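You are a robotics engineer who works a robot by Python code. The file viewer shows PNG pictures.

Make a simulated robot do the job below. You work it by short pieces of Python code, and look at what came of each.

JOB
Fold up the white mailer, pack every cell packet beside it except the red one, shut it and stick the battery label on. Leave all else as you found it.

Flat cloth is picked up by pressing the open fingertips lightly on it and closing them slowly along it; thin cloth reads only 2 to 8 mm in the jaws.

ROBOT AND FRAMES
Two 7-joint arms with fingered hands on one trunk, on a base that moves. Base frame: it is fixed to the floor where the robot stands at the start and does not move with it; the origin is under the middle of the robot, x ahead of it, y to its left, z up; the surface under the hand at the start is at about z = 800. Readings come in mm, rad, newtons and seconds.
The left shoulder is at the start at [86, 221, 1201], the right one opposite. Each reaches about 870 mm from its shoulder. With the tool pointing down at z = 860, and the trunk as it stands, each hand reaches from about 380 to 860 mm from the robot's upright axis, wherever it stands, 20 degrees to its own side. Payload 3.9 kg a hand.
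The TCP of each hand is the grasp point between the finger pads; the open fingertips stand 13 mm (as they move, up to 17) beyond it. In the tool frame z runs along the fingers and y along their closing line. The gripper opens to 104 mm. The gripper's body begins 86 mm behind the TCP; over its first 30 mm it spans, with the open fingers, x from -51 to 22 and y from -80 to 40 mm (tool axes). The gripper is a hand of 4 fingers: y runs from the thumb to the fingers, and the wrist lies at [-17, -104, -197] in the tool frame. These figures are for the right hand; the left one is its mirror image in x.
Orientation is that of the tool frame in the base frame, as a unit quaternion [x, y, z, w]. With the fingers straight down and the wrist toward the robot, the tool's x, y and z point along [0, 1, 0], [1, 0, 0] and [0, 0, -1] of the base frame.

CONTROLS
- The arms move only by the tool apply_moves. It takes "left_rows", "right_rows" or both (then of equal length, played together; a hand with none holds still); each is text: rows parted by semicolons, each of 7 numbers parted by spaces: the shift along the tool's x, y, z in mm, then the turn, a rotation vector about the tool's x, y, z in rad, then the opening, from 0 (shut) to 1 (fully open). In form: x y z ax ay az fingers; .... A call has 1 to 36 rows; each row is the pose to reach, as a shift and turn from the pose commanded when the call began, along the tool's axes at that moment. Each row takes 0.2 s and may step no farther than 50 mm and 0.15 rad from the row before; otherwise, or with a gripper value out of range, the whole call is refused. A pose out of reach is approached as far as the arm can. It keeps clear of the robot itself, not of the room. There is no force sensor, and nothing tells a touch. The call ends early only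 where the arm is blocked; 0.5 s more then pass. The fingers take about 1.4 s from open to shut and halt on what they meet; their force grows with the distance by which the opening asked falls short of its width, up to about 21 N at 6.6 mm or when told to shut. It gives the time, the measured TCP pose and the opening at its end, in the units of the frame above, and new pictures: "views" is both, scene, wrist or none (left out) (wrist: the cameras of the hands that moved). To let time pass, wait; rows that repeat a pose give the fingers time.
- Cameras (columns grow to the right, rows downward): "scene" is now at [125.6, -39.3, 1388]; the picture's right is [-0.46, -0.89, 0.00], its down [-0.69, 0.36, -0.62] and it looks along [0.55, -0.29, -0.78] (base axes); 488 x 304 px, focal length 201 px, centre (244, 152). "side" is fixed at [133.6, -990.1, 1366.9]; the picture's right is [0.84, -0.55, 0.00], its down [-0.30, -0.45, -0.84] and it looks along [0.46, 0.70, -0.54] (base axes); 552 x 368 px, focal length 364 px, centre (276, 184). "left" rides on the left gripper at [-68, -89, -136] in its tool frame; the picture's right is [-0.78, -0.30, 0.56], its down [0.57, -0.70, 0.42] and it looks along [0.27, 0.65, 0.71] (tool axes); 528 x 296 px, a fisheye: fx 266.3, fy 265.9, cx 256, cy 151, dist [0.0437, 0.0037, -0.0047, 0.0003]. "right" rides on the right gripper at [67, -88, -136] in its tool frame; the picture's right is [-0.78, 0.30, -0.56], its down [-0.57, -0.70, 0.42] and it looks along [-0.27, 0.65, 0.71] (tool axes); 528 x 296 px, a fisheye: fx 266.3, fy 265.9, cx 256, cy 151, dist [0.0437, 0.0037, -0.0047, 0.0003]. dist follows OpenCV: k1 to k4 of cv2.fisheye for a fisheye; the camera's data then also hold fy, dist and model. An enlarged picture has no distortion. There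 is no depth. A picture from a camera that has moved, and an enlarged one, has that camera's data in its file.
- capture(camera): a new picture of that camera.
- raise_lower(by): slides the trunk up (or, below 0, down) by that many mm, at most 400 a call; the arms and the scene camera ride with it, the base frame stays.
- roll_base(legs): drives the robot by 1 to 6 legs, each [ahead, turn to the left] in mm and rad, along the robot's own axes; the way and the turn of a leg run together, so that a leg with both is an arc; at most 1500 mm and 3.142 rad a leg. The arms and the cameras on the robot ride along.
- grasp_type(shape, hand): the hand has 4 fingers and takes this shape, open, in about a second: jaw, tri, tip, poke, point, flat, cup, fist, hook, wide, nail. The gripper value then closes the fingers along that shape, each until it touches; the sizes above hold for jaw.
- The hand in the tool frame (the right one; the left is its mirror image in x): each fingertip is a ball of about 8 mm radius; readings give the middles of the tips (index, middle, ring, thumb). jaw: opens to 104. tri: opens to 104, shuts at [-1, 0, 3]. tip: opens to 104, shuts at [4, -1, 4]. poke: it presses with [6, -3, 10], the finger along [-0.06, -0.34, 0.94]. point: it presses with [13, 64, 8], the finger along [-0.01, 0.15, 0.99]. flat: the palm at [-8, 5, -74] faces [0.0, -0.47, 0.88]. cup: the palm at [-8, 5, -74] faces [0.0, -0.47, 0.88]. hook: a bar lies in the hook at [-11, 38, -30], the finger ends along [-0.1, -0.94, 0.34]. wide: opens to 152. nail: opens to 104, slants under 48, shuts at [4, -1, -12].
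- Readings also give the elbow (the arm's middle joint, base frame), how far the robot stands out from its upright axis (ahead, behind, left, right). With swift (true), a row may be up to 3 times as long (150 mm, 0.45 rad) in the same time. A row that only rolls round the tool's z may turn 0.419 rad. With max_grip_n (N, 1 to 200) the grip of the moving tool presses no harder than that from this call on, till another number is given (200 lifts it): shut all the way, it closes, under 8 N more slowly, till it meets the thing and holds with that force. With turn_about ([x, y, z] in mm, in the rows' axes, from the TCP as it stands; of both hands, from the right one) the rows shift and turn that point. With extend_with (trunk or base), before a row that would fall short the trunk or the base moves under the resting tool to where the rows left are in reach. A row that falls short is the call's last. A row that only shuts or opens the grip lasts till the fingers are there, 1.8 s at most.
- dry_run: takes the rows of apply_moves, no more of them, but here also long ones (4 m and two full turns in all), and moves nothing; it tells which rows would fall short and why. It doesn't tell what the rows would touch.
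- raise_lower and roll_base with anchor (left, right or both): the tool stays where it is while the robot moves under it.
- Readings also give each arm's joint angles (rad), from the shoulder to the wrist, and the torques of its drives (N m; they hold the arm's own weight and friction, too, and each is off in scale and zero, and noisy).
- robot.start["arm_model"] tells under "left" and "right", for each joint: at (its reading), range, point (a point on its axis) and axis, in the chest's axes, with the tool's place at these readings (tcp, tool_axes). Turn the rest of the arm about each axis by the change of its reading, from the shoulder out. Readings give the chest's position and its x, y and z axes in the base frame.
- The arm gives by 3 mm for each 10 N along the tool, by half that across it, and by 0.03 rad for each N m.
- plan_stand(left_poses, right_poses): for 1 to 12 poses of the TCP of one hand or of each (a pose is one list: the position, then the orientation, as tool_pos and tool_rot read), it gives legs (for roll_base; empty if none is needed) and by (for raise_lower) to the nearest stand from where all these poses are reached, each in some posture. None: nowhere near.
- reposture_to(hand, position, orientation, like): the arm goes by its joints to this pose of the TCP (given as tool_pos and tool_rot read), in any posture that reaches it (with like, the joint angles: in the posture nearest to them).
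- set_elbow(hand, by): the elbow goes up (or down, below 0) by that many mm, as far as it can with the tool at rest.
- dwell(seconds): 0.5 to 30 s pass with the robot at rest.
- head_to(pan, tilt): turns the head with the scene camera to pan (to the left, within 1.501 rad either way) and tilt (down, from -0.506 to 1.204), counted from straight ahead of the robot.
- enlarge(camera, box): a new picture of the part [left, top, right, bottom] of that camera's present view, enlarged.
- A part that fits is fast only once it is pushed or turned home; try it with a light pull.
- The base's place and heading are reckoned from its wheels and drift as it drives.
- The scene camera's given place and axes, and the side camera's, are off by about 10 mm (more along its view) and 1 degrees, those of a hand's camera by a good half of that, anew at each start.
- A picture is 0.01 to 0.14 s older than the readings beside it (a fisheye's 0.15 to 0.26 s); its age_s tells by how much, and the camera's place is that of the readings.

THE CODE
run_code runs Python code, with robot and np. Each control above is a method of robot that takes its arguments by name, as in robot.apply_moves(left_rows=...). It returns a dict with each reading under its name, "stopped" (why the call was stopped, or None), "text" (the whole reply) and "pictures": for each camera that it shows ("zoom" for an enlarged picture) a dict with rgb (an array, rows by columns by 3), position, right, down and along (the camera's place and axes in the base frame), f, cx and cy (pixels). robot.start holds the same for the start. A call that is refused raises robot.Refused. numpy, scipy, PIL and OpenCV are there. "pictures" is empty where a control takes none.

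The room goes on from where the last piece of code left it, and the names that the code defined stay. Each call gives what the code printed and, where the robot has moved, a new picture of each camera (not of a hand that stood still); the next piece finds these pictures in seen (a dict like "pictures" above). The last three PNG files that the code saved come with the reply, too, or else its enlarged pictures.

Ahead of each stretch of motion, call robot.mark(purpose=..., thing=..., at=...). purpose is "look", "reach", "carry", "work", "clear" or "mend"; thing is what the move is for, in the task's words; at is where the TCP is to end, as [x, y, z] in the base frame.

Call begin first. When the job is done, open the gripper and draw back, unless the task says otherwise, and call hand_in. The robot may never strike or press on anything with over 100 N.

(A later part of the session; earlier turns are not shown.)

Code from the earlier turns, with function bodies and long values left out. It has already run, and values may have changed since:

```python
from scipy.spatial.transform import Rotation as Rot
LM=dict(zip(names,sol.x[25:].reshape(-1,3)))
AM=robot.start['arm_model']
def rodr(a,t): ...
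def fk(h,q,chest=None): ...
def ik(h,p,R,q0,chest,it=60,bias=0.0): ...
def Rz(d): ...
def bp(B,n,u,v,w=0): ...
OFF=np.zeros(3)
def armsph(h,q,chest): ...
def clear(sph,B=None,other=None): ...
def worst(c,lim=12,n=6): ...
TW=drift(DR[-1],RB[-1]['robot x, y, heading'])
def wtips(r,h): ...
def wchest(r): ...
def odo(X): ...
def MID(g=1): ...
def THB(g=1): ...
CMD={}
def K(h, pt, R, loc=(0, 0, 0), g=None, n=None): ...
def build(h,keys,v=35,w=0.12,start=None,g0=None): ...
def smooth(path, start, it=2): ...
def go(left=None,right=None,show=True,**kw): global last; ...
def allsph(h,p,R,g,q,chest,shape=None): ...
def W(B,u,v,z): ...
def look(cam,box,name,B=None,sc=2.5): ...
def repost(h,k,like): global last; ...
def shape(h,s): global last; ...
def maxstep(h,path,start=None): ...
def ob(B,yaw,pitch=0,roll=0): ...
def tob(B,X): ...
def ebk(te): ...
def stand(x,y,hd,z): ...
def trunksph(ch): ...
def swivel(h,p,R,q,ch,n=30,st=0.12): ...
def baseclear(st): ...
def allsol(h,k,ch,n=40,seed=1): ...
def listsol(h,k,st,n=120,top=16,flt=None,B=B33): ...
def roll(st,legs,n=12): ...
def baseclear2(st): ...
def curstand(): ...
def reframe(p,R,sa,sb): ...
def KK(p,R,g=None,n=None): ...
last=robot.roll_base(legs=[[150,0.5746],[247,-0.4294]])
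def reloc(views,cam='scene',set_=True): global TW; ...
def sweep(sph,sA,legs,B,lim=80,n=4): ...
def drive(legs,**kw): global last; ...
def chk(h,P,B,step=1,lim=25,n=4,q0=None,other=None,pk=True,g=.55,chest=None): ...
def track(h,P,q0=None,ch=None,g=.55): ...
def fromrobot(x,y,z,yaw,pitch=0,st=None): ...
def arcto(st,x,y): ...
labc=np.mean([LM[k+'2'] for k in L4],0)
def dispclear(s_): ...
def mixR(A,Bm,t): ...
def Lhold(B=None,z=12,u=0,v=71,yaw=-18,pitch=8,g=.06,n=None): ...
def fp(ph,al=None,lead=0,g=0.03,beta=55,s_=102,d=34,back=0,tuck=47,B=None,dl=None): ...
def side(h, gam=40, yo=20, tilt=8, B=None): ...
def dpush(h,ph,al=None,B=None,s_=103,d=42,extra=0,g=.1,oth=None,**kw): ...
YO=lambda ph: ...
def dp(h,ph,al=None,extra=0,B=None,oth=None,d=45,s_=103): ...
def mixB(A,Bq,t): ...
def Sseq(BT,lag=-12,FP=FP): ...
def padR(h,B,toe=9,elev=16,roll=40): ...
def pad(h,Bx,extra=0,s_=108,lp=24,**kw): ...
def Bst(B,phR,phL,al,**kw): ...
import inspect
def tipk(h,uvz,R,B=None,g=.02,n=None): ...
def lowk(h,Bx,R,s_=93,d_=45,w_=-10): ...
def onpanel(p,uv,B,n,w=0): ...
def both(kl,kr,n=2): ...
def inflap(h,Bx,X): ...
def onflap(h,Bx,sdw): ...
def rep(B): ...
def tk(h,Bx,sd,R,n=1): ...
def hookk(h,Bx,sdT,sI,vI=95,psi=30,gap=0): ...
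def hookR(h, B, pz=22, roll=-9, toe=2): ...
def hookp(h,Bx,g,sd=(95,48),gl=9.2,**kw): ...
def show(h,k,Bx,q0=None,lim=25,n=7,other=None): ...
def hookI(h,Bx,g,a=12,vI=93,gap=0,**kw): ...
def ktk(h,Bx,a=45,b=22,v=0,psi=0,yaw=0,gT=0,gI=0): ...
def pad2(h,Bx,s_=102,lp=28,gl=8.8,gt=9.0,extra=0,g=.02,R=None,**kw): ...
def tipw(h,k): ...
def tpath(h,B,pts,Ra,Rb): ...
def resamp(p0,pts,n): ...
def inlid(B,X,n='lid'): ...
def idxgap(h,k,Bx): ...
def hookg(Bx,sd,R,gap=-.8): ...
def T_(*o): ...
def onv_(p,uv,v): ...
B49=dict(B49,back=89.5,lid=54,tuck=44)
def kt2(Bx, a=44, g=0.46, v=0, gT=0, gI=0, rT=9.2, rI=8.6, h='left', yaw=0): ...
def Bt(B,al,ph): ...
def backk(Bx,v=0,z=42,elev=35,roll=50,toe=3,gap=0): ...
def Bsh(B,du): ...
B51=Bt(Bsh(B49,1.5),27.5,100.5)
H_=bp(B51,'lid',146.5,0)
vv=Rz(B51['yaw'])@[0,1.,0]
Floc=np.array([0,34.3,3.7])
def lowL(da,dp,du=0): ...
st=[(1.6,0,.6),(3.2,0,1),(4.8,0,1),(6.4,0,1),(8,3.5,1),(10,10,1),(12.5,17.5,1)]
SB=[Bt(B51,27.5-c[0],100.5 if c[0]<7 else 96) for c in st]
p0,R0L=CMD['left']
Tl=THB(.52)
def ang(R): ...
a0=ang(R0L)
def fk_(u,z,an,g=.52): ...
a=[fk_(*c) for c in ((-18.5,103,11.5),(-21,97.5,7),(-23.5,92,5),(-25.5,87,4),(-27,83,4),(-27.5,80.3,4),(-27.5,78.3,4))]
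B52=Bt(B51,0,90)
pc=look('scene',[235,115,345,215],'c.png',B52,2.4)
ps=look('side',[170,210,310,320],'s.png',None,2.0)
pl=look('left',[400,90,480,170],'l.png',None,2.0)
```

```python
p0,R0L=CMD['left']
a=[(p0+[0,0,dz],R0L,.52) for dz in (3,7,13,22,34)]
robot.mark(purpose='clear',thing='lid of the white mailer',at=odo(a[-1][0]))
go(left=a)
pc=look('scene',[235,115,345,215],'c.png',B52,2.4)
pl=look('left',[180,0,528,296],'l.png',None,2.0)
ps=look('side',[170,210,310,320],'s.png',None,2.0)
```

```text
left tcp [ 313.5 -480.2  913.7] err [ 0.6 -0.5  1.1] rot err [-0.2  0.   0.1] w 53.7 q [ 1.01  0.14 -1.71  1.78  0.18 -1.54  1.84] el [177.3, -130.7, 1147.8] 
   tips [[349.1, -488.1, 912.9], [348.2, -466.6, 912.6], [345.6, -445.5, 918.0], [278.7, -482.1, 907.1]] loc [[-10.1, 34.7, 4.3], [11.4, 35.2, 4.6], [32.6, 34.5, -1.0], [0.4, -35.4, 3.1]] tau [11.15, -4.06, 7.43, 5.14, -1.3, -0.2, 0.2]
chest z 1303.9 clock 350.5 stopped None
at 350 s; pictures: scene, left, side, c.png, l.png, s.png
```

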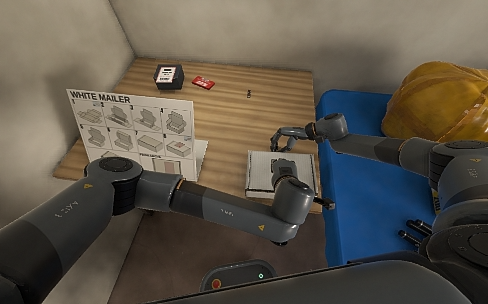

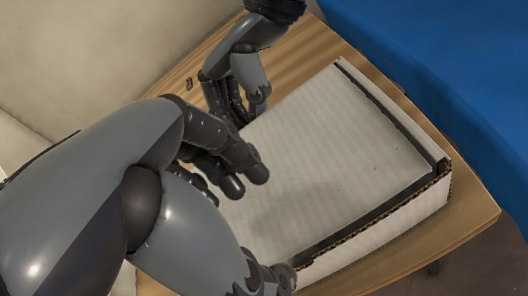

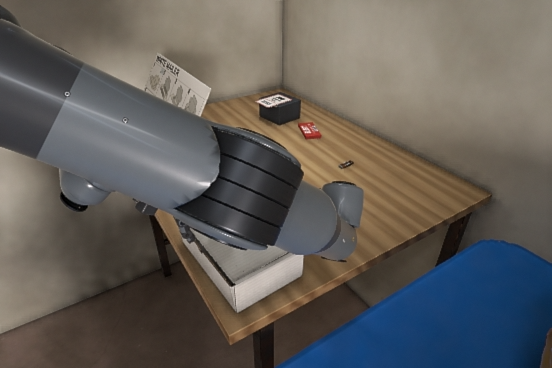

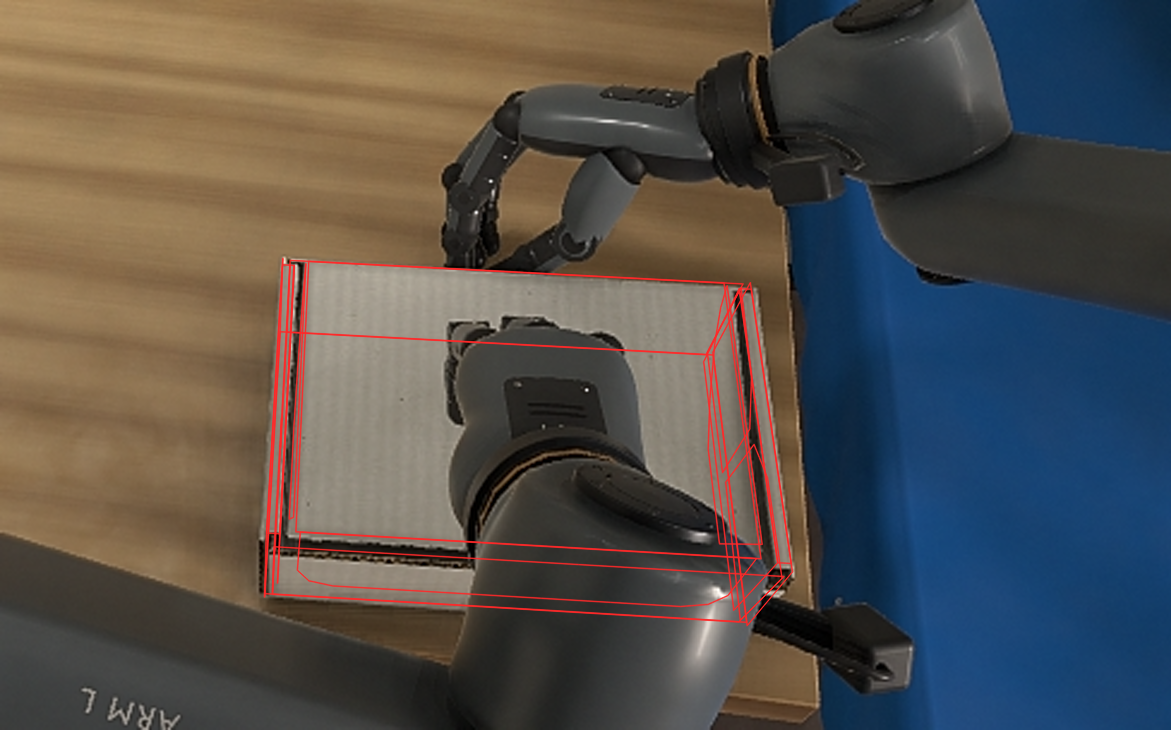

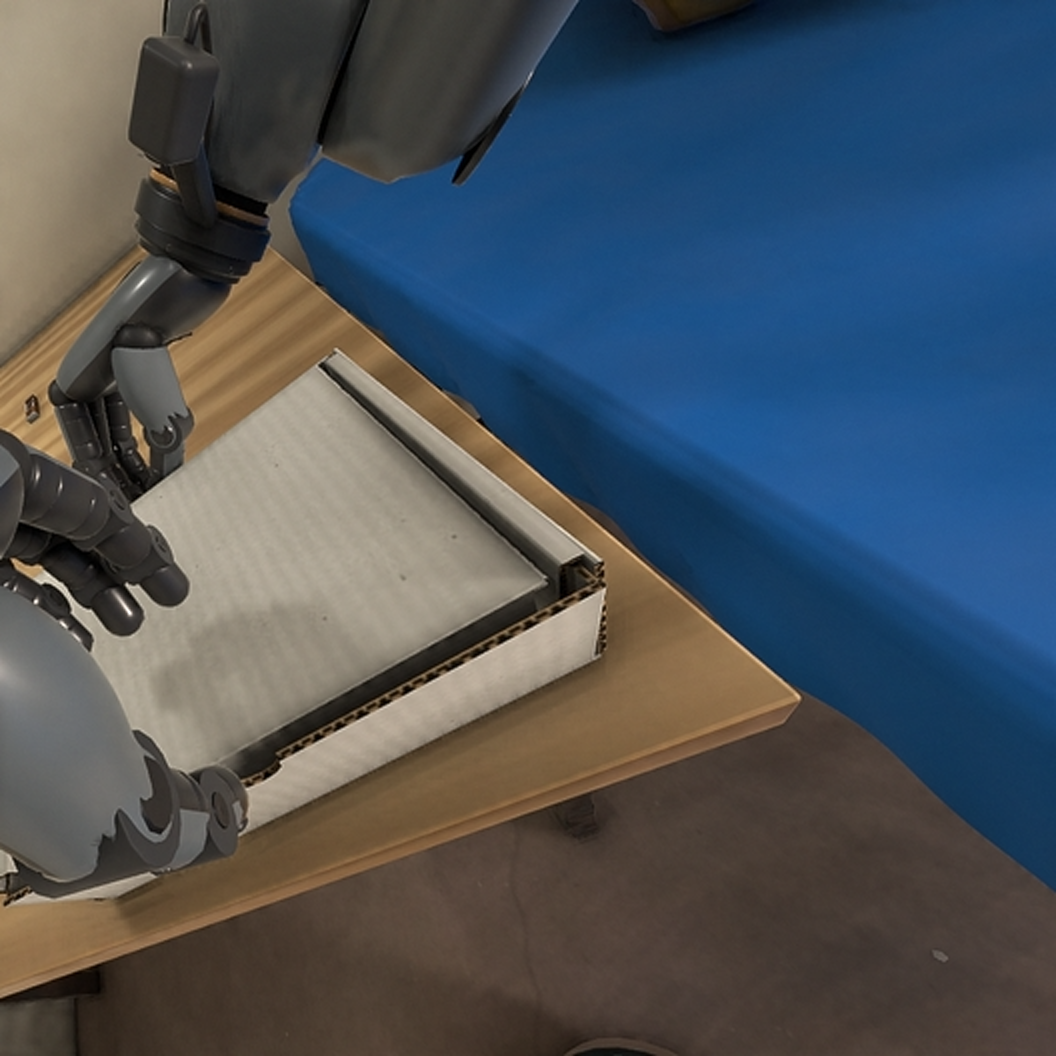

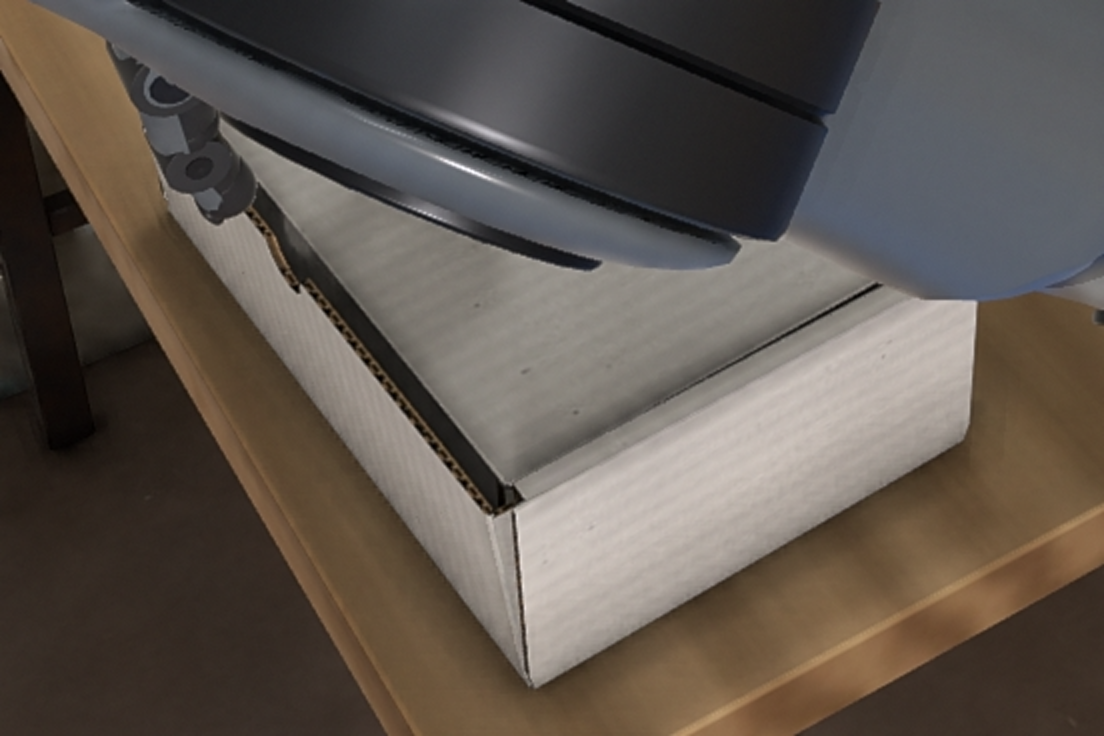

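```python
p1=look('scene',[100,130,200,190],'c.png',None,2.0)
p2=look('side',[250,85,310,130],'s.png',None,2.0)
p3=look('scene',[145,55,200,100],'d.png',None,2.0)
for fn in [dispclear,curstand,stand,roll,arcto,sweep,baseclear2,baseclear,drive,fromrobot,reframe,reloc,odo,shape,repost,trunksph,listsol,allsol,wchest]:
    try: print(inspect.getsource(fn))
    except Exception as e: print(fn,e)
print(labc,LM,OFF,TW,curstand())
```

```text
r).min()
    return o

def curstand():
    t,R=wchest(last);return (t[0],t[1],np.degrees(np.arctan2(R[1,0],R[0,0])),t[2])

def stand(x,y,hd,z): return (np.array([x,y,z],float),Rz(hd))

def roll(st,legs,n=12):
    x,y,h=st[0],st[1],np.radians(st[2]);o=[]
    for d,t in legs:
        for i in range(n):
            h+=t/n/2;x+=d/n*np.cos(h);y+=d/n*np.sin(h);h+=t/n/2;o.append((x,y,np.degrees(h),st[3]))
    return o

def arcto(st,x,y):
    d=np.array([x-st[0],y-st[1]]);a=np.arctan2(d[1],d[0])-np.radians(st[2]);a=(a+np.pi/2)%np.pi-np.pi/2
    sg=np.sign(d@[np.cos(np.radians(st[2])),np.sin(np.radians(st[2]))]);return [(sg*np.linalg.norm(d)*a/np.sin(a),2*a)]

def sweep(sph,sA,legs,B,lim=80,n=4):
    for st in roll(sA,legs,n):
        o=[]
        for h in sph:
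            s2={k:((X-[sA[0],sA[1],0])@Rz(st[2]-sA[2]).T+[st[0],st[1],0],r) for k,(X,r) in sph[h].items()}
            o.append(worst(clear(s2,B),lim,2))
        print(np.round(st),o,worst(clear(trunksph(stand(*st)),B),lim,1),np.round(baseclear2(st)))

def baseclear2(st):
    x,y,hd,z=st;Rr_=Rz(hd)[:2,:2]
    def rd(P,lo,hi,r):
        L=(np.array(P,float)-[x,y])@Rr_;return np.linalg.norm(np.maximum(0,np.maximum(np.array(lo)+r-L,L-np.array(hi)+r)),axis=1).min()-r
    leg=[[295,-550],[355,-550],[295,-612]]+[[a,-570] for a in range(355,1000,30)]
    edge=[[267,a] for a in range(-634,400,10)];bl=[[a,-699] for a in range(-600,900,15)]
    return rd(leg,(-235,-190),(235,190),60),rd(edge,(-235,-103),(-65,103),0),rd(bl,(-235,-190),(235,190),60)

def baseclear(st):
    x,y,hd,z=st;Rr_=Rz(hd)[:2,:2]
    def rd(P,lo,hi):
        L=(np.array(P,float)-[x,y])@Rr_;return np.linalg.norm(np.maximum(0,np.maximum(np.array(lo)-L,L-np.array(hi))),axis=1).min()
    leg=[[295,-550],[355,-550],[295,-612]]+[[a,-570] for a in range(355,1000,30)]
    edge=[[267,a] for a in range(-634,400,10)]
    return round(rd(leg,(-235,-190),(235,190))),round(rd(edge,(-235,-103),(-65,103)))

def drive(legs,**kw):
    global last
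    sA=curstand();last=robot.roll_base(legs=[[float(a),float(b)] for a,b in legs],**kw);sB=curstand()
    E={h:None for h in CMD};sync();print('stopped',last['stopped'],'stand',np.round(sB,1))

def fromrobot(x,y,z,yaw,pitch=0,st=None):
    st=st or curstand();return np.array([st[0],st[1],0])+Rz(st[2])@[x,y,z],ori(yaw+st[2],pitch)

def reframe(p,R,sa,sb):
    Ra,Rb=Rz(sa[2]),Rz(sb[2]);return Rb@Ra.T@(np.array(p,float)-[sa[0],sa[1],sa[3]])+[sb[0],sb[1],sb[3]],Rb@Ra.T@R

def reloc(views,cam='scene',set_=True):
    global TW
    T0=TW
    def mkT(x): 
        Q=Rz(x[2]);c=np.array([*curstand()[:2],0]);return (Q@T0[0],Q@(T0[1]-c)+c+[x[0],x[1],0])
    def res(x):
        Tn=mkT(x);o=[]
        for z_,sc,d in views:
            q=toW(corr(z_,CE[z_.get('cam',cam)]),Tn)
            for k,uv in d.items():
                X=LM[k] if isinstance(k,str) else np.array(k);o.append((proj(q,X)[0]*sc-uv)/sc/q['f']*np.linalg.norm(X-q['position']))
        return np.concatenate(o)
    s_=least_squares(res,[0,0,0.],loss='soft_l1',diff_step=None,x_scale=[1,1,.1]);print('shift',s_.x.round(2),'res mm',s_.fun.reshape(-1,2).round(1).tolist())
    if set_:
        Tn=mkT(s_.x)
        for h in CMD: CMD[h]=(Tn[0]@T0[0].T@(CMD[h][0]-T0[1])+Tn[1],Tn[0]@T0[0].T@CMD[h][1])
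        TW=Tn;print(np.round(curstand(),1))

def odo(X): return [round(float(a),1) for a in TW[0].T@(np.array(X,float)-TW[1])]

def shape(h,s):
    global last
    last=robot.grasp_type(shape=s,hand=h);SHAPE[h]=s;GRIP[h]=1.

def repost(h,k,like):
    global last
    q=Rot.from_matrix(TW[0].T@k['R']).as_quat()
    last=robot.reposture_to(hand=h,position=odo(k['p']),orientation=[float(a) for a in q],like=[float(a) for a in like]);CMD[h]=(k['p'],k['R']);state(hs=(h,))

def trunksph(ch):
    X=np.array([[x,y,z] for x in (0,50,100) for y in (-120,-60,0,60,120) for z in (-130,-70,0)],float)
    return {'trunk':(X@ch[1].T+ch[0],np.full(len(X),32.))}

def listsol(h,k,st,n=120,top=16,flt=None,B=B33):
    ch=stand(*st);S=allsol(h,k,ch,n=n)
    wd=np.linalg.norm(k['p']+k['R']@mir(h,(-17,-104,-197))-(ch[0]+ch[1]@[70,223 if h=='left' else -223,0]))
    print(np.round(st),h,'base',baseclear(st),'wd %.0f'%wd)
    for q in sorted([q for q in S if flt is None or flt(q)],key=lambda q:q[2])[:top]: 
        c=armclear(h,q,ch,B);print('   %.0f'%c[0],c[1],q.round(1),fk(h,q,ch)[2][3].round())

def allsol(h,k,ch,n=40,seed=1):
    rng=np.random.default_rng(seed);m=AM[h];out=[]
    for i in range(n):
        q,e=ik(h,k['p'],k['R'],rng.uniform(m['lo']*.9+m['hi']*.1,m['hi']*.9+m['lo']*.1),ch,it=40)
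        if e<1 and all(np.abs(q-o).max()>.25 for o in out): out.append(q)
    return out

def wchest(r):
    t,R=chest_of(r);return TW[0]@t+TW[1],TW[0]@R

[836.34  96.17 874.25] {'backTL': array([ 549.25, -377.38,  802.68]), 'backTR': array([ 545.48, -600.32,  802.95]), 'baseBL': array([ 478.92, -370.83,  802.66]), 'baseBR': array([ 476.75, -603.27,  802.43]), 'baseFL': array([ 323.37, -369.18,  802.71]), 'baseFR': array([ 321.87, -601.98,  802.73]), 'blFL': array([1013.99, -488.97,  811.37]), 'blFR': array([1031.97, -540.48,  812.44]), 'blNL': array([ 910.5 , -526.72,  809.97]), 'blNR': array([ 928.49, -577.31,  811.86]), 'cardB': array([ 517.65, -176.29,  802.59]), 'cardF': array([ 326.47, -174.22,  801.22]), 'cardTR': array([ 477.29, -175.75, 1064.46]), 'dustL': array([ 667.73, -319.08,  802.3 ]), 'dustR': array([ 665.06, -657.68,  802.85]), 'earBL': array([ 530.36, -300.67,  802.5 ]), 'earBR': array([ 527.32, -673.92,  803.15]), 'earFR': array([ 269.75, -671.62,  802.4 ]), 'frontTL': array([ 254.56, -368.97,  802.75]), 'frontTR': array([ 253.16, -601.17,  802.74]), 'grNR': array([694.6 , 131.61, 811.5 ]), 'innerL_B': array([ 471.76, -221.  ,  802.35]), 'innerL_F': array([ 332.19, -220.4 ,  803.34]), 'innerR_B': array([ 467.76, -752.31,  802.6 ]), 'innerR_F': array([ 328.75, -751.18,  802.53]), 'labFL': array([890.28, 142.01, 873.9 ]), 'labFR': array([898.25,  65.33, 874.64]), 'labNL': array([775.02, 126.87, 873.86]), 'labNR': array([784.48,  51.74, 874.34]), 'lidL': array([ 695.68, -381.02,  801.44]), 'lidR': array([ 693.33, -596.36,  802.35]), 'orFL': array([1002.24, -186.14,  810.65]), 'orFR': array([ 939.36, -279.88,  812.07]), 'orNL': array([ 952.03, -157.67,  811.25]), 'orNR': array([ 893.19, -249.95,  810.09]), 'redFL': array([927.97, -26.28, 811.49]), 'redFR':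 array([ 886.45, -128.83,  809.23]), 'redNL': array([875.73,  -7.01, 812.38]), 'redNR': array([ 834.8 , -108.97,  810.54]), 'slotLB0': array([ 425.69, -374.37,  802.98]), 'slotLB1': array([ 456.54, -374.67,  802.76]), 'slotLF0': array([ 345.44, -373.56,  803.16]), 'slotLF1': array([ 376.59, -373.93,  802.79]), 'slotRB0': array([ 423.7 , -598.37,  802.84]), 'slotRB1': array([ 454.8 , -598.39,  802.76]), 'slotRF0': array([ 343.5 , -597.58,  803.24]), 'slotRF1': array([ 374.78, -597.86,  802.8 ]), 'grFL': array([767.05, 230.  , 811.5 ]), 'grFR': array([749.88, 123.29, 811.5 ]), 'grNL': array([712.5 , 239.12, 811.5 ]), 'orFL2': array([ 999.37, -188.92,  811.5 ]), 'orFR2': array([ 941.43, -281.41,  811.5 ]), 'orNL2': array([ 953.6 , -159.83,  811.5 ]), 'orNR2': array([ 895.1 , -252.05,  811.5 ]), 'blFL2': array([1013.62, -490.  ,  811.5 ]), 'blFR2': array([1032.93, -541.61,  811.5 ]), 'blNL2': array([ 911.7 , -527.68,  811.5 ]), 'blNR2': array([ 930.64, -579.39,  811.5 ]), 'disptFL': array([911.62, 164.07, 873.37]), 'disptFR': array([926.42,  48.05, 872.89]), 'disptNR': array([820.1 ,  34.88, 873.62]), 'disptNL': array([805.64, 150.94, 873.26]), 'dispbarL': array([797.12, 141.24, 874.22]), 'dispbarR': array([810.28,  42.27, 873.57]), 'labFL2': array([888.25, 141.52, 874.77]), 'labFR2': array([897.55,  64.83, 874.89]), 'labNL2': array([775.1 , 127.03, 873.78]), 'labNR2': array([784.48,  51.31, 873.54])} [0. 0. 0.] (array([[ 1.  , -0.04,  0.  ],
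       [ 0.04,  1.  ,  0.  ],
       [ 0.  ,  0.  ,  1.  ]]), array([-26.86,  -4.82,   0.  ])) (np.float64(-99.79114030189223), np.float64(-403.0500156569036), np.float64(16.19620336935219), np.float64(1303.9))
at 350 s; pictures: c.png, s.png, d.png
```

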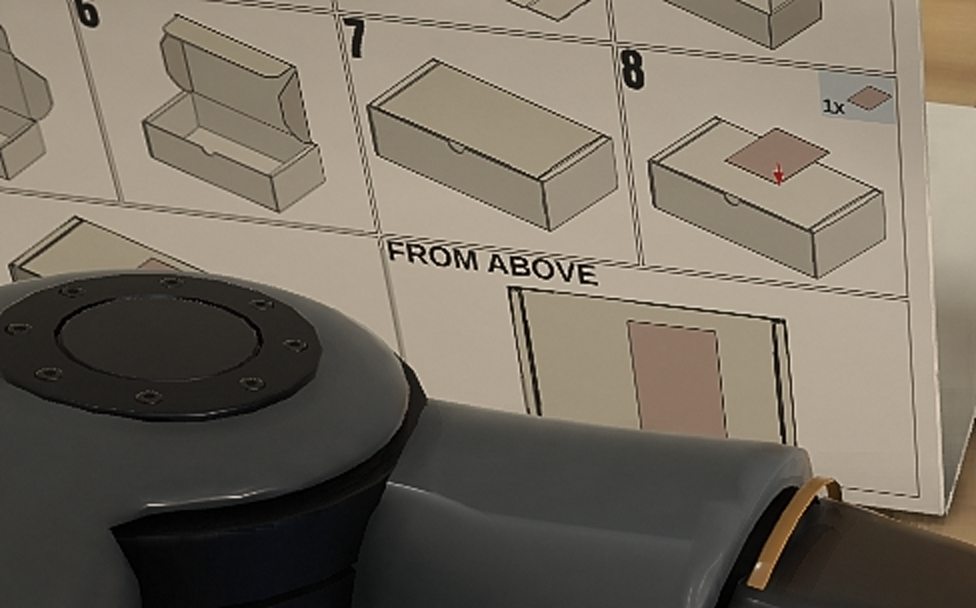

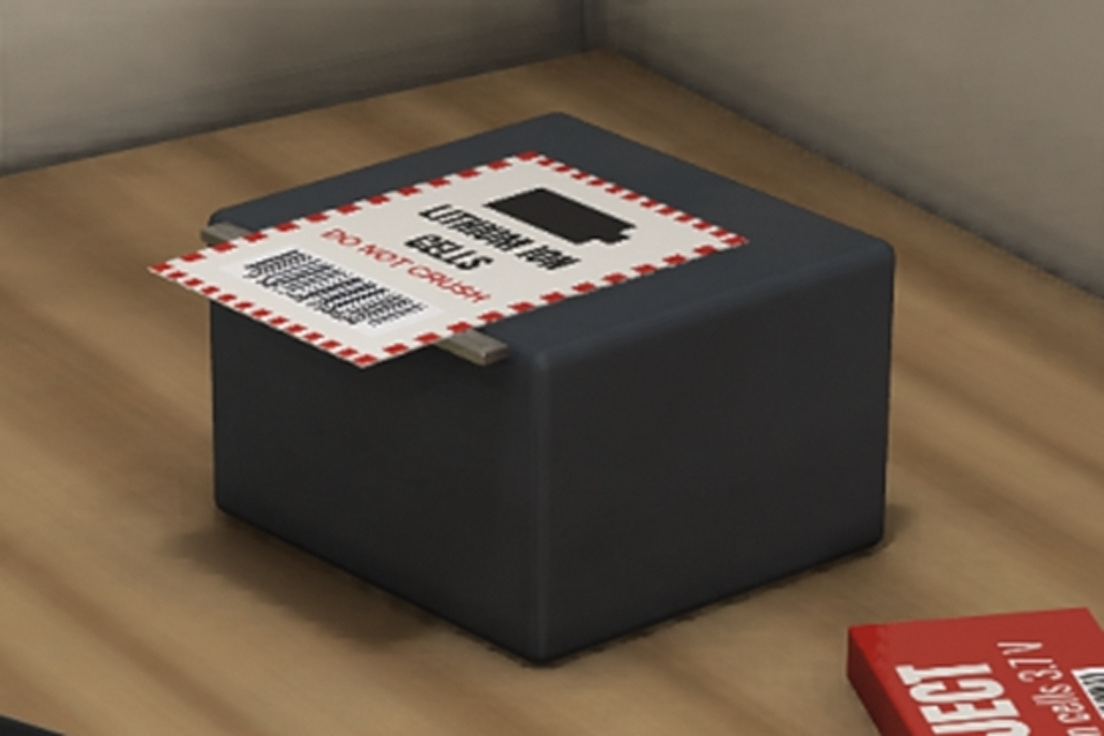

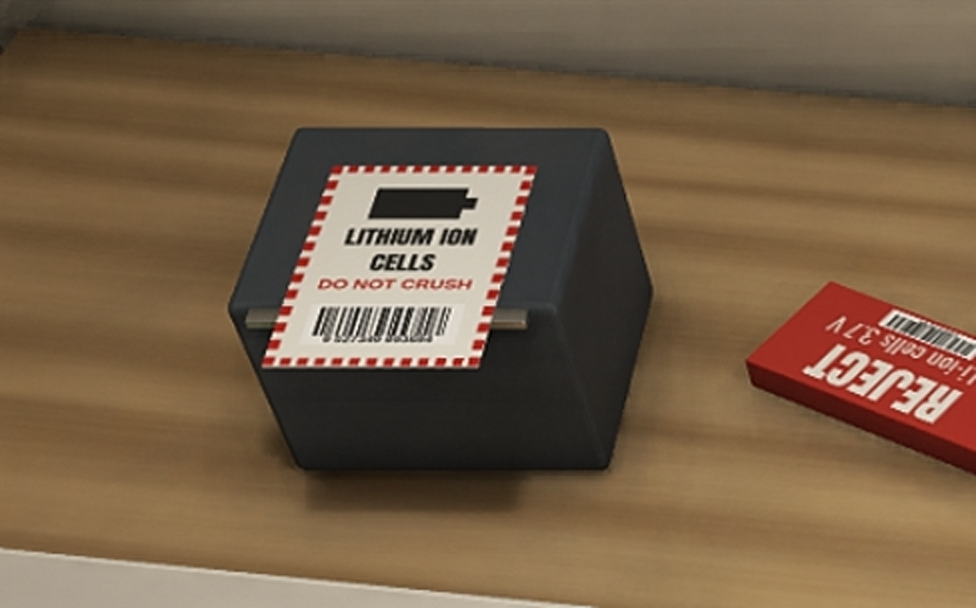

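```python
RLab=Rz(7.06)
def labR(yaw,thp,psi):
    # pinch plane pitched by thp about the label's short axis (far end down); fingers on top; approach psi from the right
    Rp=Rz(yaw)@rodr(np.array([0,1.,0]),np.radians(thp));z=Rp@[np.cos(np.radians(psi)),np.sin(np.radians(psi)),0];y=Rp@[0,0,1.]
    return np.c_[np.cross(y,z),y,z]
B53=dict(B52,lid=92.2,front=84,tuck=90,dustL=89,dustR=89)
def labk(thp,psi,x=-45,y=-15,z=0,g=0.):
    return K('right',labc+RLab@[x,y,z],labR(7.06,thp,psi),(0,0,3),g=g,n=1)
S0=curstand()
def evalR(k,st,B=B53,n=30):
    ch=stand(*st);best_=None
    for q in allsol('right',k,ch,n=n):
        if q[5]<0.1 or abs(q[4])>1.6: continue
        sp=armsph('right',q,ch);c=clear(sp,B);m=min(c.items(),key=lambda a:a[1] if a[0]!=('wrist','table') else a[1]+25)
        mg=np.minimum(q-AM['right']['lo'],AM['right']['hi']-q).min()
        if best_ is None or min(m[1],mg*200)>best_[0]: best_=(min(m[1],mg*200),m,q.round(1),fk('right',q,ch)[2][3].round(),round(c['wrist','table']))
    return best_
for xy in ((187,-205),(150,-230),(110,-260)):
    lg=arcto(S0,*xy);st=roll(S0,lg)[-1];print(np.round(st),np.round(baseclear2(st)))
    for psi,thp in ((25,27),(40,31),(55,37)):
        print('  ',psi,thp,evalR(labk(thp,psi),st))
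```

```text
[ 187. -205.   53. 1304.] [108.  37. 216.]
   25 27 (np.float64(4.596322896716288), (('wrist', 'table'), np.float64(4.596322896716288)), array([-0.1,  0.3, -0.4,  1.5,  1.3,  0.9, -0.9]), array([ 471., -330., 1024.]), 5)
   40 31 (np.float64(3.529328559349665), (('wrist', 'table'), np.float64(3.529328559349665)), array([-0.1,  0.5, -0.5,  1.5,  1.3,  0.8, -0.5]), array([ 506., -358., 1041.]), 4)
   55 37 (np.float64(15.944664659267005), (('fore', 'table'), np.float64(15.944664659267005)), array([-0.1,  0.2, -0.1,  1.3,  0.3,  0.6,  0.4]), array([ 441., -316., 1017.]), 3)
[ 150. -230.   53. 1304.] [118.  73. 191.]
   25 27 (np.float64(26.591779986556844), (('fore', 'card'), np.float64(26.591779986556844)), array([ 0. ,  0.3, -0.3,  1.4,  1.3,  0.9, -0.8]), array([ 453., -320., 1026.]), 5)
   40 31 (np.float64(3.937587266216042), (('wrist', 'table'), np.float64(3.937587266216042)), array([ 0. ,  0.5, -0.4,  1.4,  1.3,  0.8, -0.4]), array([ 486., -347., 1040.]), 4)
   55 37 (np.float64(16.33150801975512), (('fore', 'table'), np.float64(16.33150801975512)), array([ 0. ,  0.2, -0.1,  1.1,  0.4,  0.6,  0.4]), array([ 443., -314., 1022.]), 3)
[ 110. -260.   52. 1304.] [134. 115. 161.]
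   25 27 (np.float64(8.026184018736025), (('fore', 'card'), np.float64(8.026184018736025)), array([ 0.2,  0.3, -0.3,  1.1,  1.3,  0.8, -0.7]), array([ 435., -303., 1035.]), 5)
   40 31 (np.float64(7.052178577715537), (('fore', 'card'), np.float64(7.052178577715537)), array([ 0.2,  0.2, -0.1,  1. ,  0.7,  0.6, -0.1]), array([ 413., -296., 1029.]), 7)
   55 37 (np.float64(14.968391476593183), (('fore', 'table'), np.float64(14.968391476593183)), array([ 0.2,  0.3, -0.2,  0.9,  0.5,  0.7,  0.4]), array([ 446., -303., 1039.]), 3)
at 350 s; pictures: none, as the robot has not moved
```

```python
def labRB(yaw,thp,psi):
    Rp=Rz(yaw)@rodr(np.array([0,1.,0]),np.radians(thp));z=Rp@[np.cos(np.radians(psi)),np.sin(np.radians(psi)),0];y=Rp@[0,0,-1.]
    return np.c_[np.cross(y,z),y,z]
def labkB(thp,psi,x=-45,y=-10,z=0,g=0.): return K('right',labc+RLab@[x,y,z],labRB(7.06,thp,psi),(0,0,3),g=g,n=1)
def solsR(k,st,B=B53,n=50,top=4):
    ch=stand(*st);o=[]
    for q in allsol('right',k,ch,n=n):
        c=clear(armsph('right',q,ch),B);m=min(c.items(),key=lambda a:a[1]);mg=np.minimum(q-AM['right']['lo'],AM['right']['hi']-q).min()
        o.append((min(m[1],mg*150),'%s/%s:%.0f'%(*m[0],m[1]),q.round(1),fk('right',q,ch)[2][3].round()))
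    for a_ in sorted(o,key=lambda a:-a[0])[:top]: print('      %.0f'%a_[0],*a_[1:])
for xy in ((187,-205),(130,-245)):
    lg=arcto(S0,*xy);st=roll(S0,lg)[-1];print(np.round(st),np.round(baseclear2(st)))
    for psi,thp in ((10,6),(25,6),(40,6)):
        print('  ',psi,thp);solsR(labkB(thp,psi),st,top=3)
def plk(thp,psi,B=B53,dz=0,y=-10,gx=-45,g=0.,far=(57,-25)):
    # far edge of the label on the lid
    Rp=Rz(B['yaw'])@rodr(np.array([0,1.,0]),np.radians(thp));E=W(B,far[0],far[1],74.3+dz)
    return K('right',E+Rp@[gx-57,y,0],labRB(B['yaw'],thp,psi),(0,0,3),g=g,n=1)
print('place')
for psi in (10,25,40): print('  ',psi);solsR(plk(22,psi),S0,top=4)
```

```text
[ 187. -205.   53. 1304.] [108.  37. 216.]
   10 6
      95 wrist/card:95 [ 0.8  0.9 -1.6  1.7  0.1 -1.2 -0.9] [ 679. -241. 1193.]
      87 fore/card:87 [ 0.4  0.8 -1.1  1.6 -0.1 -1.2 -1.3] [ 625. -289. 1108.]
      66 wrist/card:94 [ 1.2  0.9 -2.1  1.7  0.3 -1.1 -0.6] [ 687. -180. 1259.]
   25 6
      108 fore/table:108 [ 0.9  1.1 -1.8  1.7 -0.1 -1.  -0.9] [ 691. -269. 1219.]
      100 fore/table:100 [ 0.5  1.  -1.3  1.7 -0.1 -1.  -1.2] [ 660. -315. 1159.]
      95 fore/card:95 [ 0.2  0.9 -1.   1.7 -0.2 -1.  -1.5] [ 619. -337. 1111.]
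   40 6
      99 fore/table:109 [ 0.9  1.2 -1.9  1.7 -0.4 -0.7 -0.8] [ 698. -284. 1249.]
      96 fore/table:96 [ 0.1  0.9 -0.9  1.7 -0.2 -0.7 -1.6] [ 615. -373. 1122.]
      95 fore/table:95 [ 0.3  1.1 -1.1  1.7 -0.2 -0.7 -1.4] [ 649. -357. 1160.]
[ 130. -245.   53. 1304.] [126.  94. 176.]
   10 6
      80 fore/card:80 [ 0.9  0.9 -1.7  1.4  0.3 -1.  -1. ] [ 619. -245. 1201.]
      59 fore/card:84 [ 1.3  0.8 -2.2  1.4  0.4 -0.9 -0.7] [ 620. -193. 1260.]
      55 fore/card:55 [ 0.5  0.7 -1.1  1.3 -0.  -1.1 -1.4] [ 573. -286. 1116.]
   25 6
      106 fore/card:106 [ 1.   1.  -1.8  1.5  0.1 -0.8 -0.9] [ 633. -271. 1228.]
      74 fore/card:74 [ 0.4  0.8 -1.   1.4 -0.1 -0.9 -1.5] [ 573. -332. 1115.]
      51 wrist/card:109 [ 1.2  0.9 -2.2  1.5  0.1 -0.8 -0.6] [ 634. -226. 1270.]
   40 6
      95 fore/table:95 [ 0.5  1.  -1.2  1.5 -0.1 -0.5 -1.5] [ 602. -354. 1158.]
      83 wrist/disp:110 [ 1.1  1.1 -2.   1.4 -0.3 -0.5 -0.7] [ 641. -282. 1254.]
      64 fore/card:64 [ 0.1  0.6 -0.5  1.5  0.  -0.6 -2.2] [ 514. -362. 1066.]
place
   10
      20 wrist/front:143 [-0.6  0.4 -0.5  2.4 -0.2 -1.1 -2.6] [ -99. -725. 1072.]
      18 wrist/front:143 [-0.5  0.8 -0.6  2.4 -0.1 -1.1 -2.2] [ -29. -805. 1107.]
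      15 wrist/front:143 [-0.3  1.1 -0.8  2.4 -0.1 -1.1 -1.9] [  42. -845. 1152.]
      14 upper/cam:137 [-0.2  1.2 -0.5  2.4 -2.8  1.1  1.1] [  90. -855. 1184.]
   25
      38 wrist/front:137 [-0.6  0.8 -0.1  2.3 -2.4  0.9  0.2] [ -40. -823. 1131.]
      38 wrist/front:137 [-0.7  0.4  0.1  2.3 -2.5  1.1 -0.2] [-106. -730. 1079.]
      35 wrist/front:137 [-0.7 -0.   0.2  2.3 -2.6  1.2 -0.5] [-134. -625. 1061.]
      24 upper/cam:77 [ 0.9  1.6 -2.1  2.4 -0.5 -0.6 -1.1] [ 195. -839. 1320.]
   40
      60 wrist/front:125 [-0.6  0.6  0.1  2.1 -2.   0.9 -0.5] [ -66. -796. 1110.]
      59 upper/cam:66 [-0.4  1.5 -0.4  2.1 -1.8  0.3  0. ] [  83. -880. 1258.]
      55 wrist/front:125 [-0.6  0.1  0.3  2.1 -2.3  1.3 -0.8] [-108. -652. 1051.]
      51 upper/cam:60 [ 0.8  1.7 -1.9  2.2 -1.  -0.2 -0.6] [ 172. -851. 1331.]
at 350 s; pictures: none, as the robot has not moved
```

```python
def famR(k,st,q0,B=B53,other=None):
    ch=stand(*st);q,e=ik('right',k['p'],k['R'],q0,ch,it=80)
    if e>1: print('   no',round(e),q.round(1));return
    sw_=swivel('right',k['p'],k['R'],q,ch,n=14,st=.2)
    for i,qq in sw_[::3]:
        c=clear(armsph('right',qq,ch),B,other);m=min(c.items(),key=lambda a:a[1]);print('     ',qq.round(1),fk('right',qq,ch)[2][3].round(),'%s/%s:%.0f'%(*m[0],m[1]))
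S2=roll(S0,arcto(S0,150,-230))[-1]
for xy in ((-100,-403),(-150,-385),(-170,-360)):
    lg=arcto(S2,*xy);st=roll(S2,lg)[-1];print(np.round(st),np.round(lg,2),np.round(baseclear2(st)))
    for psi in (15,25):
        print('  psi',psi);famR(plk(20,psi),st,[-.3,1.1,-.8,2.3,-.1,-1.1,-1.9])
    kL=K('left',W(B53,42,-25,83),ob(B53,-35,15),MID(.3),g=.3,n=1);q,e=ik('left',kL['p'],kL['R'],last['left_joint angles'],stand(*st),it=60,bias=.05);print('  L',q.round(1),round(e))
```

```text
[-100. -403.   16. 1304.] [[-309.43   -0.65]] [143. 401.  63.]
  psi 15
      [-0.7  0.3 -0.4  2.4 -0.1 -1.1 -2.8] [-129. -694. 1074.] wrist/front:137
      [-0.6  0.7 -0.5  2.4 -0.1 -1.  -2.4] [ -68. -788. 1103.] wrist/front:137
      [-0.4  1.  -0.7  2.4 -0.1 -0.9 -2. ] [  13. -846. 1152.] wrist/front:137
      [-0.2  1.3 -1.   2.4 -0.2 -0.9 -1.6] [  88. -864. 1203.] upper/cam:116
      [ 0.2  1.4 -1.3  2.4 -0.2 -0.9 -1.4] [ 143. -858. 1242.] upper/cam:90
      [ 0.6  1.5 -1.7  2.4 -0.3 -0.9 -1.2] [ 183. -844. 1271.] fore/cam:86
      [ 1.   1.5 -2.2  2.4 -0.3 -0.9 -1. ] [ 220. -822. 1298.] upper/cam:106
  psi 25
      [-0.7  0.5 -0.3  2.4  0.2 -1.  -2.9] [-107. -752. 1093.] wrist/front:132
      [-0.6  0.9 -0.5  2.4  0.1 -0.8 -2.5] [ -45. -829. 1139.] wrist/front:132
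      [-0.5  1.2 -0.6  2.4  0.  -0.7 -2.1] [  26. -867. 1191.] wrist/front:132
      [-0.2  1.4 -0.9  2.4 -0.2 -0.6 -1.7] [  87. -874. 1237.] upper/cam:84
      [ 0.1  1.5 -1.3  2.4 -0.3 -0.6 -1.4] [ 132. -868. 1269.] upper/cam:66
      [ 0.5  1.6 -1.7  2.4 -0.4 -0.6 -1.2] [ 164. -856. 1291.] upper/cam:65
      [ 0.9  1.6 -2.1  2.3 -0.5 -0.6 -1. ] [ 194. -840. 1311.] upper/cam:77
      [ 1.2  1.5 -2.5  2.3 -0.6 -0.7 -0.8] [ 228. -815. 1333.] upper/cam:110
  L [ 1.1  0.3 -1.8  1.5 -0.1 -0.7  1.6] 0
[-150. -385.    1. 1304.] [[-349.5   -0.9]] [210. 480. 120.]
  psi 15
      [-0.2  0.4 -0.5  2.2  0.1 -1.2 -2.8] [-124. -700. 1033.] wrist/front:137
      [-0.1  0.7 -0.7  2.2  0.2 -1.1 -2.4] [ -71. -788. 1077.] wrist/front:137
      [ 0.2  1.  -1.   2.2  0.2 -1.  -2.1] [ -10. -836. 1138.] wrist/front:137
      [ 0.5  1.2 -1.4  2.2  0.1 -0.9 -1.8] [  45. -851. 1196.] wrist/front:137
      [ 0.9  1.2 -1.7  2.2  0.1 -0.8 -1.5] [  91. -844. 1247.] upper/cam:99
      [ 1.2  1.2 -2.1  2.2 -0.  -0.7 -1.2] [ 133. -822. 1294.] upper/cam:95
      [ 1.5  1.1 -2.4  2.2 -0.2 -0.7 -0.8] [ 172. -781. 1340.] upper/cam:129
  psi 25
      [-0.2  0.6 -0.5  2.2  0.4 -1.1 -2.9] [-110. -748. 1053.] wrist/front:132
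      [-0.   0.9 -0.7  2.2  0.4 -0.9 -2.6] [ -59. -821. 1109.] wrist/front:132
      [ 0.2  1.1 -1.   2.2  0.3 -0.7 -2.2] [  -5. -855. 1170.] wrist/front:132
      [ 0.5  1.3 -1.4  2.2  0.2 -0.6 -1.9] [  40. -862. 1220.] upper/cam:118
      [ 0.8  1.3 -1.7  2.2  0.  -0.5 -1.6] [  77. -856. 1261.] upper/cam:84
      [ 1.1  1.3 -2.1  2.1 -0.1 -0.5 -1.3] [ 111. -839. 1298.] upper/cam:78
      [ 1.4  1.2 -2.4  2.1 -0.4 -0.5 -0.9] [ 145. -811. 1333.] upper/cam:99
  L [ 1.   0.5 -1.7  1.5 -0.1 -0.7  1.6] 0
[-170. -360.   -9. 1304.] [[-363.02   -1.09]] [254. 485. 123.]
  psi 15
      [-0.   0.4 -0.6  2.   0.2 -1.2 -2.8] [-129. -691. 1031.] wrist/front:137
      [ 0.2  0.7 -0.9  2.1  0.3 -1.  -2.5] [ -85. -773. 1082.] wrist/front:137
      [ 0.5  0.9 -1.2  2.1  0.3 -0.9 -2.1] [ -33. -816. 1147.] wrist/front:137
      [ 0.8  1.  -1.6  2.1  0.3 -0.8 -1.8] [  14. -828. 1209.] wrist/front:137
      [ 1.1  1.  -1.9  2.1  0.2 -0.7 -1.5] [  57. -818. 1266.] upper/cam:118
      [ 1.4  1.  -2.2  2.   0.  -0.6 -1.1] [  95. -790. 1317.] upper/cam:123
      [ 1.7  0.8 -2.5  2.  -0.2 -0.5 -0.7] [ 127. -746. 1359.] wrist/front:137
  psi 25
      [ 0.1  0.7 -0.7  2.1  0.5 -1.  -2.8] [-106. -760. 1069.] wrist/front:132
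      [ 0.4  0.9 -1.   2.1  0.6 -0.8 -2.5] [ -61. -815. 1132.] wrist/front:132
      [ 0.7  1.1 -1.4  2.1  0.5 -0.6 -2.2] [ -17. -837. 1193.] wrist/front:132
      [ 1.   1.1 -1.7  2.1  0.4 -0.5 -1.9] [  22. -836. 1244.] upper/cam:128
      [ 1.2  1.1 -2.   2.   0.1 -0.4 -1.5] [  54. -823. 1286.] upper/cam:106
      [ 1.4  1.  -2.2  1.9 -0.2 -0.3 -1.1] [  81. -803. 1318.] upper/cam:110
  L [ 1.   0.6 -1.7  1.6 -0.1 -0.8  1.7] 0
at 350 s; pictures: none, as the robot has not moved
```

```python
S0=curstand();LG=arcto(S0,150,-230);S2=roll(S0,LG)[-1];print(LG,np.round(S2))
PSI=20
kG=labkB(6,PSI);kP=dict(kG,p=kG['p']-kG['R'][:,2]*50+[0,0,75],g=.3)
pT,RT=reframe(kP['p'],kP['R'],S2,S0);print(pT.round(),tob(B53,pT).round())
qT,e=ik('right',pT,RT,[.6,1.0,-1.4,1.7,0,-1.0,-1.1],wchest(last),it=80);print(qT.round(2),e)
spR=allsph('right',pT,RT,.3,qT,wchest(last))
for Lp in ((400,-40,1130,-45,10),(420,0,1130,-60,10),(330,60,1120,-60,10)):
    pLk,RLk=fromrobot(*Lp);q=np.array(last['left_joint angles'])
    for t in np.linspace(0,1,8): q,e=ik('left',CMD['left'][0]*(1-t)+pLk*t,mixR(CMD['left'][1],RLk,t),q,wchest(last),it=30,bias=.05)
    spL=allsph('left',pLk,RLk,.3,q,wchest(last));print(Lp,q.round(1),round(e),fk('left',q,wchest(last))[2][3].round(),worst(clear(spL,None,dict(spR,**trunksph(wchest(last)))),120,3))
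    sweep({'left':spL,'right':spR},S0,LG,B53,lim=120,n=6)
```

```text
[(np.float64(309.23328737653173), np.float64(0.6463720240771371))] [ 150. -230.   53. 1304.]
[ 549. -533.  954.] [170. -67. 154.]
[ 0.67  1.15 -1.36  1.95  0.08 -1.19 -1.19] 0.00040447288411820515
(400, -40, 1130, -45, 10) [ 0.4  0.3 -0.8  2.5  0.3 -1.7  0.4] 0 [  16.  -85. 1047.] upper/o_trunk:18 fore/o_trunk:65 wrist/o_trunk:95
[ -51. -386.   22. 1304.] ['', 'palm/lid:80 palm/back:80']  [114. 339.  66.]
[  -5. -364.   29. 1304.] ['ring/card:101 mid/card:106', 'ring/table:106 index/table:108']  [117. 280.  77.]
[  39. -337.   35. 1304.] ['mid/card:84 ring/card:85', 'wrist/card:50 palm/card:78']  [131. 223.  96.]
[  80. -305.   41. 1304.] ['mid/card:73 index/card:74', 'wrist/card:5 fore/card:14']  [136. 169. 121.]
[ 117. -269.   47. 1304.] ['index/card:68 mid/card:68', 'fore/card:13 wrist/card:14']  [131. 119. 153.]
[ 150. -230.   53. 1304.] ['index/card:66 mid/card:68', 'fore/card:28 wrist/card:29']  [118.  73. 191.]
(420, 0, 1130, -60, 10) [ 0.4  0.5 -0.5  2.5  0.8 -1.5  0.2] 0 [   6.  -14. 1077.] upper/o_trunk:18 fore/o_trunk:112
[ -51. -386.   22. 1304.] ['', 'palm/lid:80 palm/back:80']  [114. 339.  66.]
[  -5. -364.   29. 1304.] ['ring/card:98 mid/card:103', 'ring/table:106 index/table:108']  [117. 280.  77.]
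[  39. -337.   35. 1304.] ['ring/card:85 mid/card:88', 'wrist/card:50 palm/card:78']  [131. 223.  96.]
[  80. -305.   41. 1304.] ['ring/card:78 mid/card:79', 'wrist/card:5 fore/card:14']  [136. 169. 121.]
[ 117. -269.   47. 1304.] ['mid/card:76 ring/card:77', 'fore/card:13 wrist/card:14']  [131. 119. 153.]
[ 150. -230.   53. 1304.] ['mid/card:77 index/card:79', 'fore/card:28 wrist/card:29']  [118.  73. 191.]
(330, 60, 1120, -60, 10) [-0.1 -0.4 -0.5  2.5  0.1 -2.  -0.6] 74 [ -54. -283. 1040.] upper/o_trunk:-38 fore/o_trunk:5 palm/o_trunk:63
[ -51. -386.   22. 1304.] ['', 'palm/lid:80 palm/back:80']  [114. 339.  66.]
[  -5. -364.   29. 1304.] ['', 'ring/table:106 index/table:108']  [117. 280.  77.]
[  39. -337.   35. 1304.] ['', 'wrist/card:50 palm/card:78']  [131. 223.  96.]
[  80. -305.   41. 1304.] ['', 'wrist/card:5 fore/card:14']  [136. 169. 121.]
[ 117. -269.   47. 1304.] ['', 'fore/card:13 wrist/card:14']  [131. 119. 153.]
[ 150. -230.   53. 1304.] ['', 'fore/card:28 wrist/card:29']  [118.  73. 191.]
at 350 s; pictures: none, as the robot has not moved
```

```python
kP=dict(kG,p=kG['p']-kG['R'][:,2]*35+RLab@[0,-105,95],g=.3)
pT,RT=reframe(kP['p'],kP['R'],S2,S0);ch=wchest(last)
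qT,e=ik('right',pT,RT,[.5,1.1,-1.25,1.9,0,-1.0,-1.25],ch,it=80);print(pT.round(),qT.round(2),e)
pLk,RLk=fromrobot(465,-20,1140,-45,10)
q0=np.array(last['right_joint angles']);pR0,RR0=CMD['right']
lift=[(pR0+Rz(3.6)@[10,-2,8],RR0,.02),(pR0+Rz(3.6)@[22,-10,32],RR0,.02),(pR0+Rz(3.6)@[32,-24,66],RR0,.04)]
q1,e=ik('right',lift[-1][0],RR0,q0,ch);print(q1.round(2))
Pj=[]
for t in np.linspace(0,1,200)[1:]:
    qq=q1*(1-t)+qT*t;p_,R_=fk('right',qq,ch)[:2];Pj.append((p_,R_,.04+.26*t))
print([tob(B53,Pj[i][0]).round().tolist() for i in range(0,199,22)])
def thin(P,start,v=42,w=.14):
    o=[];a=start;prev=None
    for k in P:
        if np.linalg.norm(k[0]-a[0])>v or Rot.from_matrix(a[1].T@k[1]).magnitude()>w: o.append(prev);a=prev
        prev=k
    return o+[P[-1]]
b=lift+thin(Pj,lift[-1]);print(len(b),maxstep('right',b),Rot.from_matrix(RT@RR0.T).magnitude())
pL0,RL0=CMD['left']
a=smooth(build('left',[KK(pL0+[-10,15,70],mixR(RL0,RLk,.15),.45,n=3),KK(pLk,RLk,.3,n=9)]),CMD['left']);print(maxstep('left',a))
tl=track('left',a);tl+=[tl[-1]]*(len(b)-len(tl))
chk('right',b,B53,pk=False,lim=60,n=3,step=2,other=tl);chk('left',a,B53,pk=False,lim=60,n=3,step=4)
sweep({'left':tl[-1],'right':allsph('right',pT,RT,.3,qT,ch)},S0,LG,B53,lim=120,n=6)
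```

```text
[ 511. -627.  973.] [ 0.38  1.46 -1.17  2.15 -0.01 -1.05 -1.16] 0.003234084610276073
[ 0.78  1.12 -1.41  1.13 -0.26  0.89  1.9 ]
[[126.0, -10.0, 115.0], [143.0, -13.0, 96.0], [159.0, -23.0, 84.0], [173.0, -39.0, 80.0], [182.0, -59.0, 83.0], [184.0, -82.0, 93.0], [179.0, -105.0, 109.0], [167.0, -127.0, 128.0], [149.0, -144.0, 150.0], [126.0, -158.0, 173.0]]
26 (38.1, 0.139) 2.713523161878955
(26.5, 0.054)
0 [103.  12.  58.] [ 0.7  1.  -1.4  1.1 -0.2  0.8  1.8]  thumb/back:9 thumb/lid:9 index/back:17
2 [125. -10. 116.] [ 0.8  1.1 -1.4  1.1 -0.3  0.9  1.9]  thumb/lid:48 thumb/back:48 index/lid:57
4 [138. -12. 100.] [ 0.7  1.1 -1.3  1.2 -0.3  0.7  1.7]  thumb/back:50 thumb/lid:50 index/lid:58
6 [152. -18.  89.] [ 0.6  1.2 -1.2  1.3 -0.4  0.6  1.4]  thumb/lid:58 thumb/back:58
8 [165. -28.  82.] [ 0.6  1.2 -1.2  1.3 -0.5  0.4  1.3]  
10 [175. -42.  80.] [ 0.5  1.2 -1.1  1.4 -0.6  0.3  1.1]  
12 [182. -59.  83.] [ 0.5  1.2 -1.2  1.5 -0.7  0.1  1. ]  
14 [184. -78.  91.] [ 0.7  1.3 -1.4  1.6 -0.8 -0.   1.1]  
16 [181. -97. 103.] [ 1.1  1.4 -1.9  1.7 -0.7 -0.3  0.8]  index/lid:50 index/back:50 palm/lid:53
18 [ 174. -115.  117.] [ 1.1  1.4 -2.   1.8 -0.4 -0.5  0.3]  index/lid:42 index/back:42 palm/lid:45
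20 [ 163. -131.  133.] [ 1.1  1.4 -2.   1.9 -0.2 -0.6 -0.1]  index/lid:39 index/back:39 index/dustR:40
22 [ 150. -144.  149.] [ 1.   1.5 -1.9  2.  -0.1 -0.8 -0.5]  index/outR:41 index/back:42 index/brR:43
24 [ 134. -154.  166.] [ 0.9  1.5 -1.8  2.1 -0.  -0.9 -0.8]  mid/outR:53 mid/back:54 mid/brR:54
25 [ 126. -158.  173.] [ 0.9  1.5 -1.8  2.2 -0.  -1.  -0.9]  ring/outR:53 ring/back:53 ring/lid:54
0 [-65.   6. 136.] [ 1.   0.2 -1.7  1.9  0.2 -1.6  1.8]  thumb/front:51 mid/lid:56 index/lid:56
4 [-58.  54. 218.] [ 1.1  0.4 -1.5  2.2  0.2 -1.5  1.6]  
8 [-31. 129. 288.] [ 1.1  0.8 -1.3  2.4  0.5 -1.3  1.2]  
11 [-11. 185. 340.] [ 1.1  1.1 -1.1  2.4  0.8 -1.   0.9]  
[ -51. -386.   22. 1304.] ['ring/card:97 mid/card:105', 'palm/lid:76 palm/back:76']  [114. 339.  66.]
[  -5. -364.   29. 1304.] ['mid/card:79 ring/card:80', 'palm/lid:116 palm/back:116']  [117. 280.  77.]
[  39. -337.   35. 1304.] ['mid/card:72 index/card:73', '']  [131. 223.  96.]
[  80. -305.   41. 1304.] ['mid/card:69 index/card:69', 'wrist/card:86 fore/card:107']  [136. 169. 121.]
[ 117. -269.   47. 1304.] ['index/card:69 mid/card:69', 'wrist/card:45 fore/card:49']  [131. 119. 153.]
[ 150. -230.   53. 1304.] ['index/card:69 mid/card:70', 'fore/card:47 wrist/card:53']  [118.  73. 191.]
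at 350 s; pictures: none, as the robot has not moved
```

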